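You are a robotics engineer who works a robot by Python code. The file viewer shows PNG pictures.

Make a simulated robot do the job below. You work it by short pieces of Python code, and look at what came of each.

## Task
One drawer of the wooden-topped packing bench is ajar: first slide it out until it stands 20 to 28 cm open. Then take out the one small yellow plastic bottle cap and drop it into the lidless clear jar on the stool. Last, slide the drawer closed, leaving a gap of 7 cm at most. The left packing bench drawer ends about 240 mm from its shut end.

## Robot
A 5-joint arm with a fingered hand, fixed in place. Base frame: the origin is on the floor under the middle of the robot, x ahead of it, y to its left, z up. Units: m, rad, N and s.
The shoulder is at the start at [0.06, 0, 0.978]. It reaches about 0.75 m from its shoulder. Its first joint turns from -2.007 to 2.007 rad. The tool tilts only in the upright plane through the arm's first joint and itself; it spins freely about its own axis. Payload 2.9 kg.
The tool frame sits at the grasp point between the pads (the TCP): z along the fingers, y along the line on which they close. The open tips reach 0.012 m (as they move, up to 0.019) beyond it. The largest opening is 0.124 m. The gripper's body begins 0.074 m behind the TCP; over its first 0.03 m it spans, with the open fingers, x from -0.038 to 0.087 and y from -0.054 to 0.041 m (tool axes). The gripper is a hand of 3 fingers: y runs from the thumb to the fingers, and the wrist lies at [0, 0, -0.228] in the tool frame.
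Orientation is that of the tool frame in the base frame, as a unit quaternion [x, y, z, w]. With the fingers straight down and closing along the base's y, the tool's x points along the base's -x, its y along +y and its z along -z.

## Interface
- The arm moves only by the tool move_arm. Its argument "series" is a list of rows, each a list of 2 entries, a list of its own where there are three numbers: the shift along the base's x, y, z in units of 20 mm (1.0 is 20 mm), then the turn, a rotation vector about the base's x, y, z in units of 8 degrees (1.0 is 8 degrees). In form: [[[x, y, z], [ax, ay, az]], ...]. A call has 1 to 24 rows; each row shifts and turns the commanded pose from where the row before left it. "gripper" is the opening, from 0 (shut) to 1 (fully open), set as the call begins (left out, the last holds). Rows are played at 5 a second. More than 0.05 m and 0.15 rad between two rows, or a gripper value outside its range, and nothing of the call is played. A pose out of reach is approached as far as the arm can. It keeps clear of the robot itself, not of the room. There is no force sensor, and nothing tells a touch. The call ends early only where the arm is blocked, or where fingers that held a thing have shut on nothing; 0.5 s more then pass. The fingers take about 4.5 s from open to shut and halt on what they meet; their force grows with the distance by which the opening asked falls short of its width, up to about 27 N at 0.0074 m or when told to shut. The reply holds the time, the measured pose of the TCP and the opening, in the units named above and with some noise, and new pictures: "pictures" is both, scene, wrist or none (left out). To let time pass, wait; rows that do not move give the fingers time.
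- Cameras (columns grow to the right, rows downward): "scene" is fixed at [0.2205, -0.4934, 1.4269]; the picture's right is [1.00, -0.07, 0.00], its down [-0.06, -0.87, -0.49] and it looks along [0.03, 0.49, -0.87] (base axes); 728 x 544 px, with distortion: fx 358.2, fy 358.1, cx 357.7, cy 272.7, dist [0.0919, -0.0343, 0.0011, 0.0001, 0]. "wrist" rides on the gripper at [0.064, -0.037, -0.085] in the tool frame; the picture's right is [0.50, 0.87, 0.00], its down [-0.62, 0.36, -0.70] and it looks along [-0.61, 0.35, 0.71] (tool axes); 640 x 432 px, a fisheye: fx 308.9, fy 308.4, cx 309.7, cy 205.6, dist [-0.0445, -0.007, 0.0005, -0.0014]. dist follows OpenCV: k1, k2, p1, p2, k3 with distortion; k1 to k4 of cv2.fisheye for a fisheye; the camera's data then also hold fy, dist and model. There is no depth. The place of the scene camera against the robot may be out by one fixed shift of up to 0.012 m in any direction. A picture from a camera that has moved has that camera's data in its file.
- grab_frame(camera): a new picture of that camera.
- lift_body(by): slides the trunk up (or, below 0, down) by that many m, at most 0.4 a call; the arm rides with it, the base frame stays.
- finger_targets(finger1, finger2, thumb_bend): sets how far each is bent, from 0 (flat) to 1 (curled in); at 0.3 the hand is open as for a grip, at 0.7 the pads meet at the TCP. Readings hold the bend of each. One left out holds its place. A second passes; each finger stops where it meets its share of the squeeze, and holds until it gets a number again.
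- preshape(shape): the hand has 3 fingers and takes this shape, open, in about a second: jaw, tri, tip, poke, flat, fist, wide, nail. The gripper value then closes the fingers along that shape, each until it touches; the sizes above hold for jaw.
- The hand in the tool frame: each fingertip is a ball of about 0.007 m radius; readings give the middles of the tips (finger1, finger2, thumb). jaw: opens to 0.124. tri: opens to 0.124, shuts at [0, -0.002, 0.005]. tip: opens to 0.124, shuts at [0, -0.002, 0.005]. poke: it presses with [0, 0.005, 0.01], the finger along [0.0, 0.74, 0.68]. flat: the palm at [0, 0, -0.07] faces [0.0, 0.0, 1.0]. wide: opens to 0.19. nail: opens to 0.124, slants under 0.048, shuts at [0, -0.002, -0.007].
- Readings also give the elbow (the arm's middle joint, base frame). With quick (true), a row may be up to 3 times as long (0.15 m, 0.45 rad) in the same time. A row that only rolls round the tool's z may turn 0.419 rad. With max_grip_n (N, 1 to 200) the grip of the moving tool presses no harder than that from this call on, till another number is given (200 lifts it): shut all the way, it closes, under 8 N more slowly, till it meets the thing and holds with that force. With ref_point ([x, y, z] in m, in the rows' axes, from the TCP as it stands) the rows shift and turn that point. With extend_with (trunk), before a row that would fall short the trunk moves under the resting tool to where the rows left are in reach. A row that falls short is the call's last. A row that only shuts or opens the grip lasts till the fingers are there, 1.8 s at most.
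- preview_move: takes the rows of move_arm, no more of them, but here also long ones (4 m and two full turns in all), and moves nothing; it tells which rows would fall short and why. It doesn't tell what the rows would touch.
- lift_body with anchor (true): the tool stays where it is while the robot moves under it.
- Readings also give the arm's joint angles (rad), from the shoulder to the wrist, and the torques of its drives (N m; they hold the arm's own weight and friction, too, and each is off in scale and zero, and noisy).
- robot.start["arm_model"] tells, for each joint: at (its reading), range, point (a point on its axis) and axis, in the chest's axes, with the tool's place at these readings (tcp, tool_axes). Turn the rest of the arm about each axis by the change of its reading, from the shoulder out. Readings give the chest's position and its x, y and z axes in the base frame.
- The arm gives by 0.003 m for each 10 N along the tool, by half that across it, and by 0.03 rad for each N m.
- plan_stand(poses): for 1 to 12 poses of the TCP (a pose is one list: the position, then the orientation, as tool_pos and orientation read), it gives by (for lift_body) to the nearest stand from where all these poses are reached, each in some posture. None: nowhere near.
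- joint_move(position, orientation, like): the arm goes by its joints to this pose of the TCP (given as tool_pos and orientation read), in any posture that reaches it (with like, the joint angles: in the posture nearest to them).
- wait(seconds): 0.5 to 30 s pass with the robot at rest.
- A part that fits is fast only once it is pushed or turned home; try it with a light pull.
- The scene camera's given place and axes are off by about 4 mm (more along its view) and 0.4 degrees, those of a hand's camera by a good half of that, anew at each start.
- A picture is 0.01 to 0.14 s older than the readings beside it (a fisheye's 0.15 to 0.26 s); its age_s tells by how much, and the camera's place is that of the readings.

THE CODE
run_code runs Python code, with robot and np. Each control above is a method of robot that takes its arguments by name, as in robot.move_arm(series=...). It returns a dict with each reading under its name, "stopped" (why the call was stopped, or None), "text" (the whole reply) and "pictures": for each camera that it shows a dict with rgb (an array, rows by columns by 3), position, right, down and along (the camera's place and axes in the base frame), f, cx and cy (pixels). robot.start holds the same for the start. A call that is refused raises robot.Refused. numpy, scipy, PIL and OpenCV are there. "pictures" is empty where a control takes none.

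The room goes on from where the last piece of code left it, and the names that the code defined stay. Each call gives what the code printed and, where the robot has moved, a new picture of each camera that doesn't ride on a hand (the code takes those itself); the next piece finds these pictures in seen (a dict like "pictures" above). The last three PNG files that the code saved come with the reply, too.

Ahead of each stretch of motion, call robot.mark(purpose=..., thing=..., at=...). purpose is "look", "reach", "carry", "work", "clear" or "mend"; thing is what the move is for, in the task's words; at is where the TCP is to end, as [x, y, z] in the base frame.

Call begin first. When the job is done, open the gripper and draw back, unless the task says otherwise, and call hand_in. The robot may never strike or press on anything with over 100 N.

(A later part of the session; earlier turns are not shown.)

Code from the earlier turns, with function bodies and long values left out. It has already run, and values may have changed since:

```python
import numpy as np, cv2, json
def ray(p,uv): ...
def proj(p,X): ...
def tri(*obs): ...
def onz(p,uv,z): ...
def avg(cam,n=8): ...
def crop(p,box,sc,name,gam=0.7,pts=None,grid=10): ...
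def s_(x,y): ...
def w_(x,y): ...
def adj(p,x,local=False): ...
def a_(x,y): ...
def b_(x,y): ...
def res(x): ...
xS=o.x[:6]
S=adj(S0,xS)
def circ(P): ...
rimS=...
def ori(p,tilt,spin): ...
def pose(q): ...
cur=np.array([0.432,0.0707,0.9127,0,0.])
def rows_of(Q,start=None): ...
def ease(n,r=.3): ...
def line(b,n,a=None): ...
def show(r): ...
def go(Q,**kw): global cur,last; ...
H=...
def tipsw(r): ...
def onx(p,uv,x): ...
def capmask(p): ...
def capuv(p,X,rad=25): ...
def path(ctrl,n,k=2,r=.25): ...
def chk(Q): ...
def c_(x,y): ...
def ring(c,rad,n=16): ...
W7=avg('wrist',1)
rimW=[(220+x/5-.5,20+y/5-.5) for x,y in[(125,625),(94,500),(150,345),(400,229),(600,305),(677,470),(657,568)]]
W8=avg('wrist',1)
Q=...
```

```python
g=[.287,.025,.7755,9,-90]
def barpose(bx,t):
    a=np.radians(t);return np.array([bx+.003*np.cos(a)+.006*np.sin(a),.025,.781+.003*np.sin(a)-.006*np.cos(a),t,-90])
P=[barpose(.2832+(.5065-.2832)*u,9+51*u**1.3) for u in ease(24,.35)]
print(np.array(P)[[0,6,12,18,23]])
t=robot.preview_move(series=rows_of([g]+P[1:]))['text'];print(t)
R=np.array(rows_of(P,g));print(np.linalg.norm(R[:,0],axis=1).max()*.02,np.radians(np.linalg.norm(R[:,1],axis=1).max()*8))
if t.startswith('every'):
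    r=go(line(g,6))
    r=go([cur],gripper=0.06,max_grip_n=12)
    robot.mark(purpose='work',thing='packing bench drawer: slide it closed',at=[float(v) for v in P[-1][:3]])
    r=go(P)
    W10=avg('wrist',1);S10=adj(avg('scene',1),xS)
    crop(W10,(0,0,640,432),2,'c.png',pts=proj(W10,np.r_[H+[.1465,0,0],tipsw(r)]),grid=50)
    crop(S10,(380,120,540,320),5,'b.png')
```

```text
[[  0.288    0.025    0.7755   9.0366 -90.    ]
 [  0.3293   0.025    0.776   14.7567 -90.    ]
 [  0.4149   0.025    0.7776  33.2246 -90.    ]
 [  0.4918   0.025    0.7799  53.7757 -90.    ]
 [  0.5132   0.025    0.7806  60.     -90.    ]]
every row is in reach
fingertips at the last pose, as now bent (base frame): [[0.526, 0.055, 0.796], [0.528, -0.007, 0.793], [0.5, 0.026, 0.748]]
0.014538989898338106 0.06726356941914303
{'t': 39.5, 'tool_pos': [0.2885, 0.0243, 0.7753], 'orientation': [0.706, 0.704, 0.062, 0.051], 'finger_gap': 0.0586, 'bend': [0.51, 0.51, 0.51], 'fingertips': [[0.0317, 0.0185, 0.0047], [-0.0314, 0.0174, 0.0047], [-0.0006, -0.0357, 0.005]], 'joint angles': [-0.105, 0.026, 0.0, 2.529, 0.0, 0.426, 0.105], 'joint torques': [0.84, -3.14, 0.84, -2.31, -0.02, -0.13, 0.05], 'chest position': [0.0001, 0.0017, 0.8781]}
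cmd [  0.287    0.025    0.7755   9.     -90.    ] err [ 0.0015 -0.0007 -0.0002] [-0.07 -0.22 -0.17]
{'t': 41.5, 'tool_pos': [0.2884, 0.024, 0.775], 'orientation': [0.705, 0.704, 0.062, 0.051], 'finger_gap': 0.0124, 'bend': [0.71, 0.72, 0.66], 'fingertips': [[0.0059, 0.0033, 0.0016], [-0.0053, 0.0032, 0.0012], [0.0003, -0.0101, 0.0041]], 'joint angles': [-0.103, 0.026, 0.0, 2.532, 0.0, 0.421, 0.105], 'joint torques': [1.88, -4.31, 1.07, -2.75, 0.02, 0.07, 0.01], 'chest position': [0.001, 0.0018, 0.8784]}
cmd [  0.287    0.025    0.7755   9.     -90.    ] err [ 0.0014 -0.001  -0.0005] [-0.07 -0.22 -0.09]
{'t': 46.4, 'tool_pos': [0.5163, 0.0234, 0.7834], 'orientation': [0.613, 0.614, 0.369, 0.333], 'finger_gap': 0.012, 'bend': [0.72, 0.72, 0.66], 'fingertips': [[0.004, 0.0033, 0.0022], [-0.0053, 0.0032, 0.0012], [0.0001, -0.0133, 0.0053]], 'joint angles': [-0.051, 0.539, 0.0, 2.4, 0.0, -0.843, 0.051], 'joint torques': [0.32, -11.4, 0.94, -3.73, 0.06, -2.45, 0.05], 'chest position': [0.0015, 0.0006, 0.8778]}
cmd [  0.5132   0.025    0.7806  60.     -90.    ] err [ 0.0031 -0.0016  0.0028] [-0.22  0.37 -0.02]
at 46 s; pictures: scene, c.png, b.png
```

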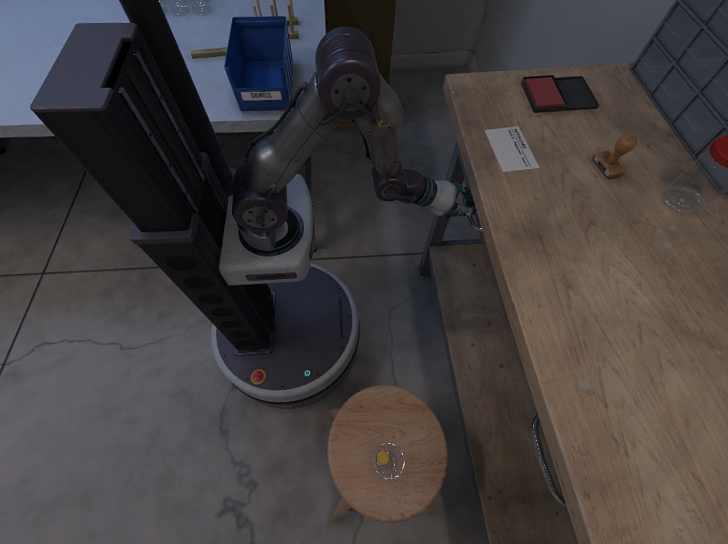

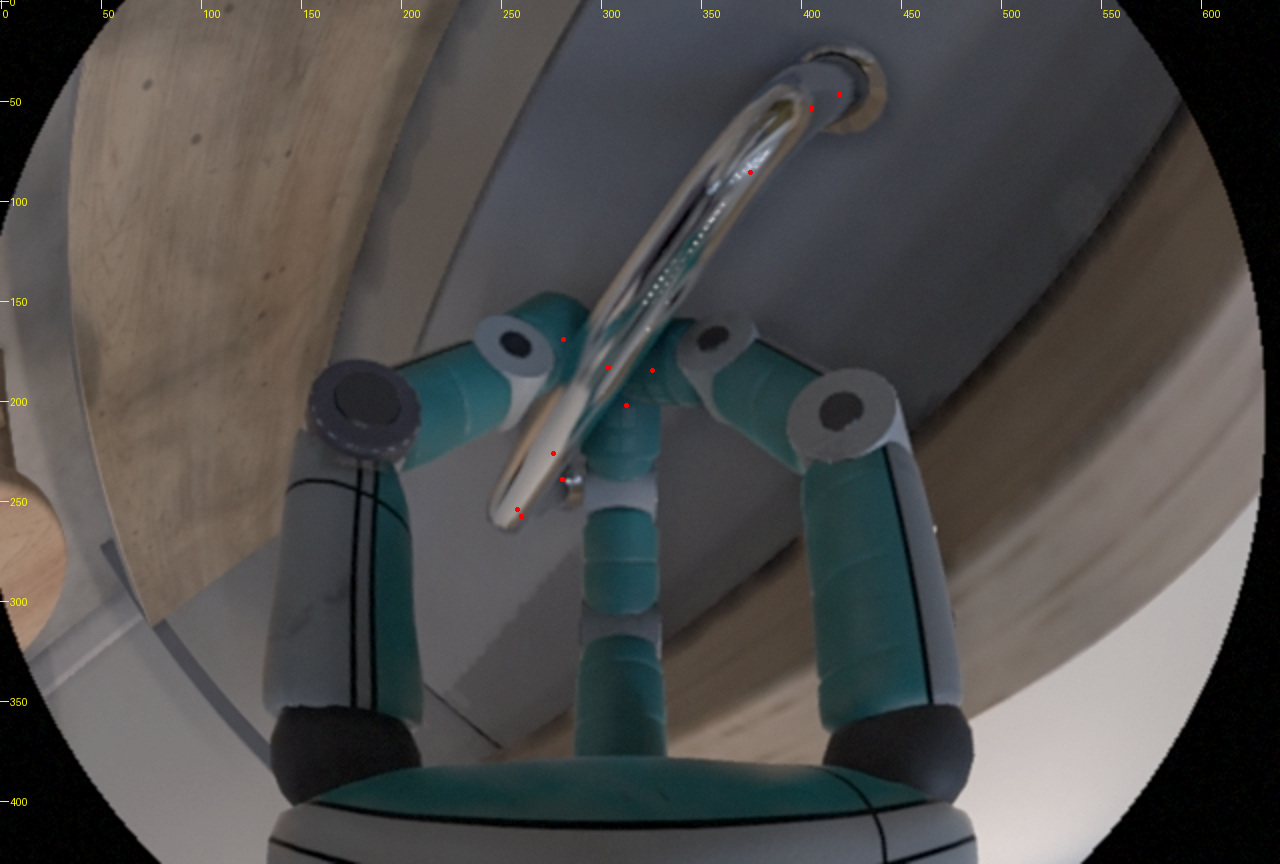

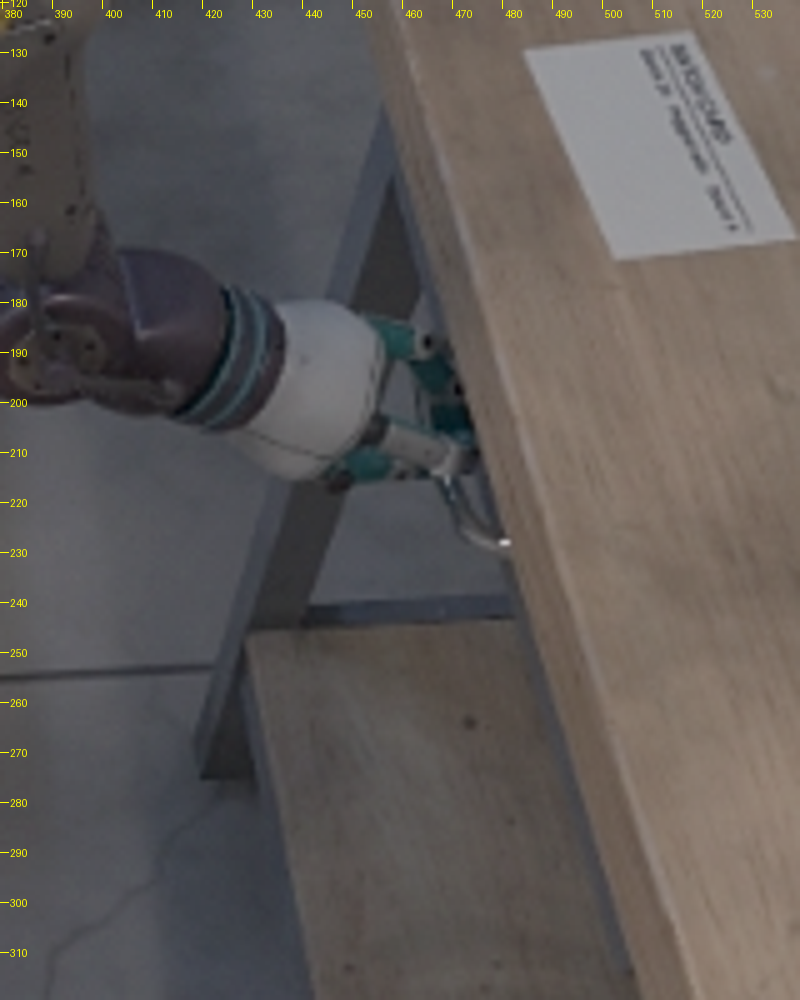

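```python
print('bench underside edge',onx(S10,(380+552/5-.5,120+700/5-.5),.496))
Q=path([[.485,.025,.795,58,-90],[.42,.025,.845,40,-90]],12)
if chk(Q):
    robot.mark(purpose='clear',thing='drawer handle',at=[.42,.025,.845])
    r=go([cur],gripper=0.42)
    if r['finger_gap']>.04:
        r=go(Q,gripper=1.0)
    W11=avg('wrist',1);S11=adj(avg('scene',1),xS)
    crop(W11,(0,0,640,432),2,'c.png',pts=proj(W11,H+[.1465,0,0]),grid=50)
    crop(S11,(400,140,520,260),8,'b.png',pts=proj(S11,H+[.1465,0,0]))
    crop(S11,(350,420,430,500),10,'a.png',pts=rimS)
```

```text
bench underside edge [ 0.496  -0.1527  0.8464]
max step 0.012822995494472404 0.04511667698755646
every row is in reach
fingertips at the last pose, as now bent (base frame): [[0.424, 0.028, 0.846], [0.423, 0.019, 0.847], [0.413, 0.025, 0.834]]
{'t': 48.2, 'tool_pos': [0.5143, 0.0245, 0.7829], 'orientation': [0.614, 0.613, 0.369, 0.333], 'finger_gap': 0.0526, 'bend': [0.53, 0.53, 0.53], 'fingertips': [[0.027, 0.0156, 0.0042], [-0.0277, 0.016, 0.0057], [-0.0002, -0.033, 0.005]], 'joint angles': [-0.051, 0.546, 0.0, 2.398, 0.0, -0.845, 0.051], 'joint torques': [1.03, -6.87, 0.72, -1.85, 0.05, -0.69, 0.05], 'chest position': [-0.0001, 0.001, 0.8773]}
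cmd [  0.5132   0.025    0.7806  60.     -90.    ] err [ 0.0011 -0.0005  0.0023] [-0.14  0.38 -0.16]
{'t': 51.0, 'tool_pos': [0.4197, 0.0244, 0.8457], 'orientation': [0.665, 0.663, 0.259, 0.226], 'finger_gap': 0.1237, 'bend': [0.3, 0.31, 0.3], 'fingertips': [[0.0603, 0.0356, 0.005], [-0.0598, 0.0341, 0.0052], [-0.0004, -0.0689, 0.0054]], 'joint angles': [-0.066, 0.03, 0.0, 2.409, 0.0, 0.002, 0.07], 'joint torques': [1.24, -3.71, 0.86, -2.68, 0.06, -0.48, 0.0], 'chest position': [0.0002, 0.0005, 0.8782]}
cmd [  0.42    0.025   0.845  40.    -90.   ] err [-0.0003 -0.0006  0.0007] [ 0.05 -0.21 -0.16]
at 51 s; pictures: scene, c.png, b.png, a.png
```

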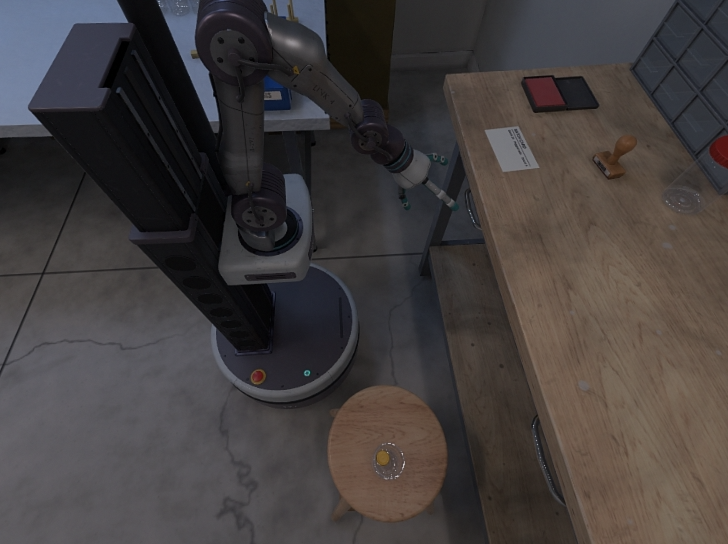

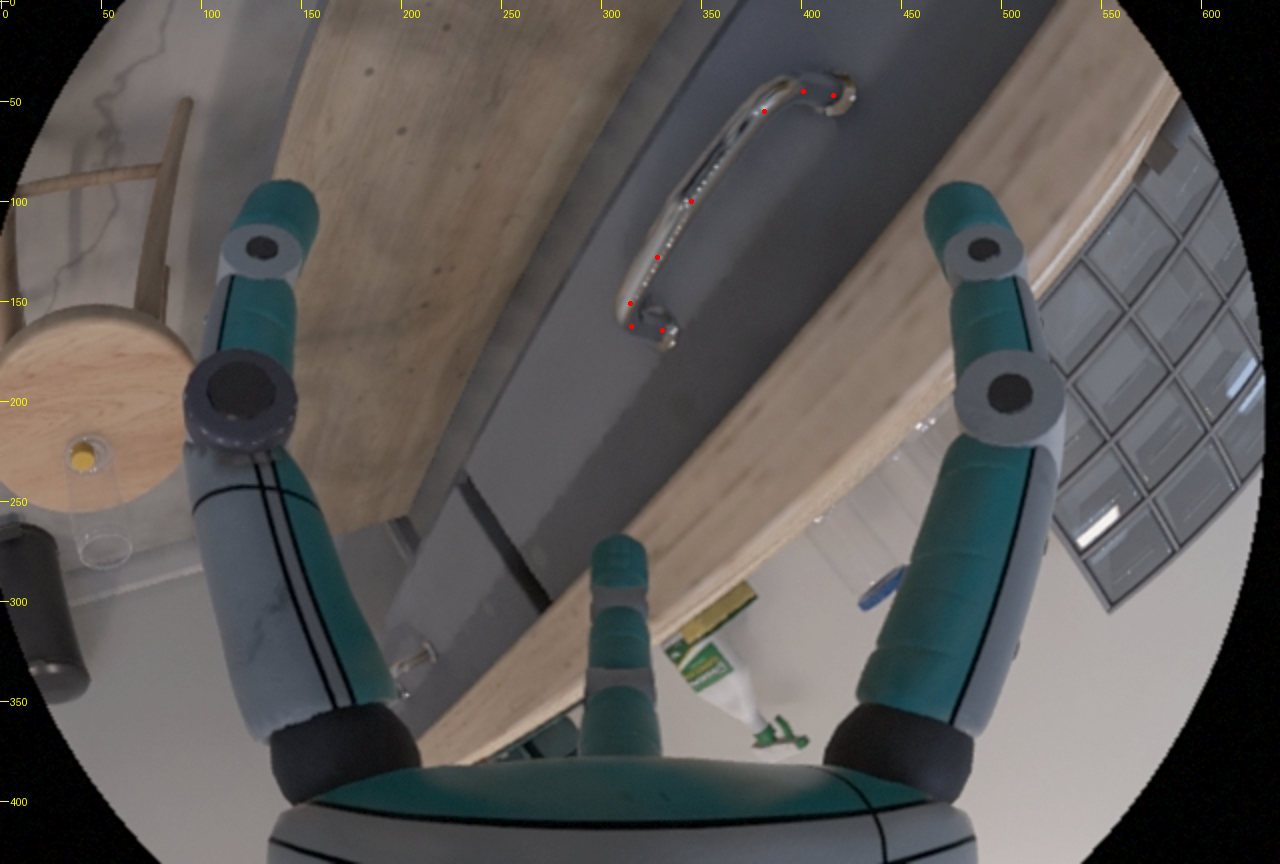

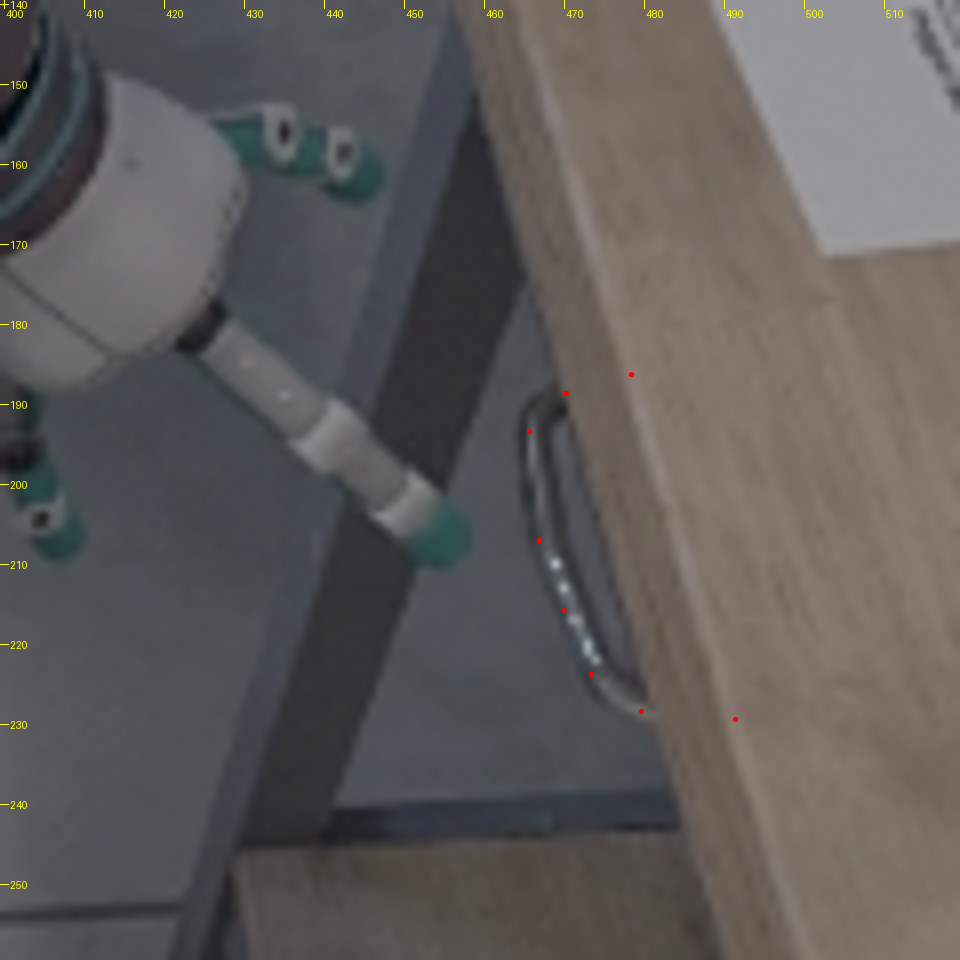

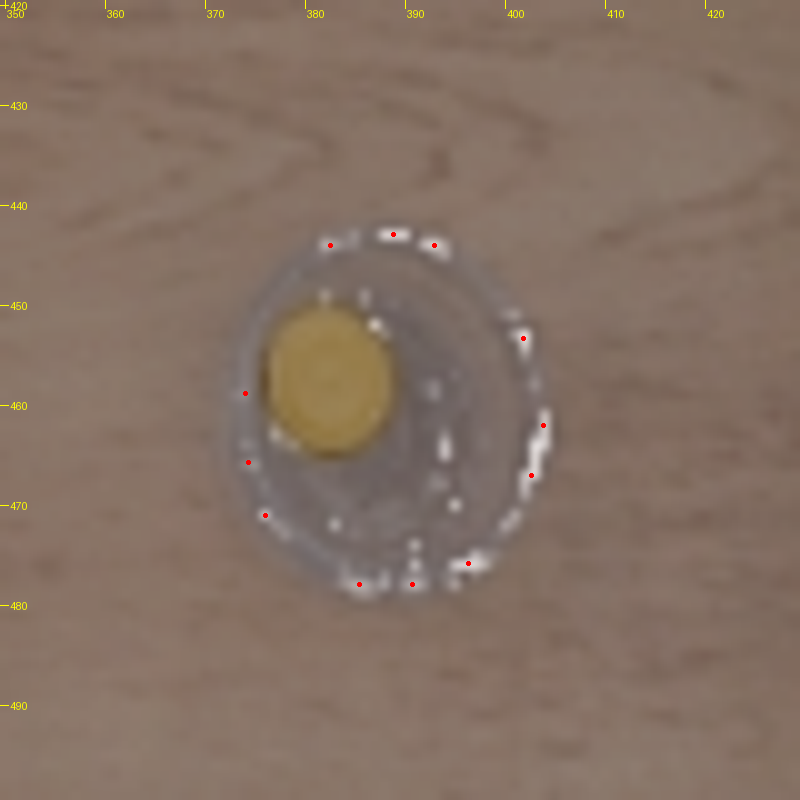

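Request:
hand_in()

```text
Handed in.
```

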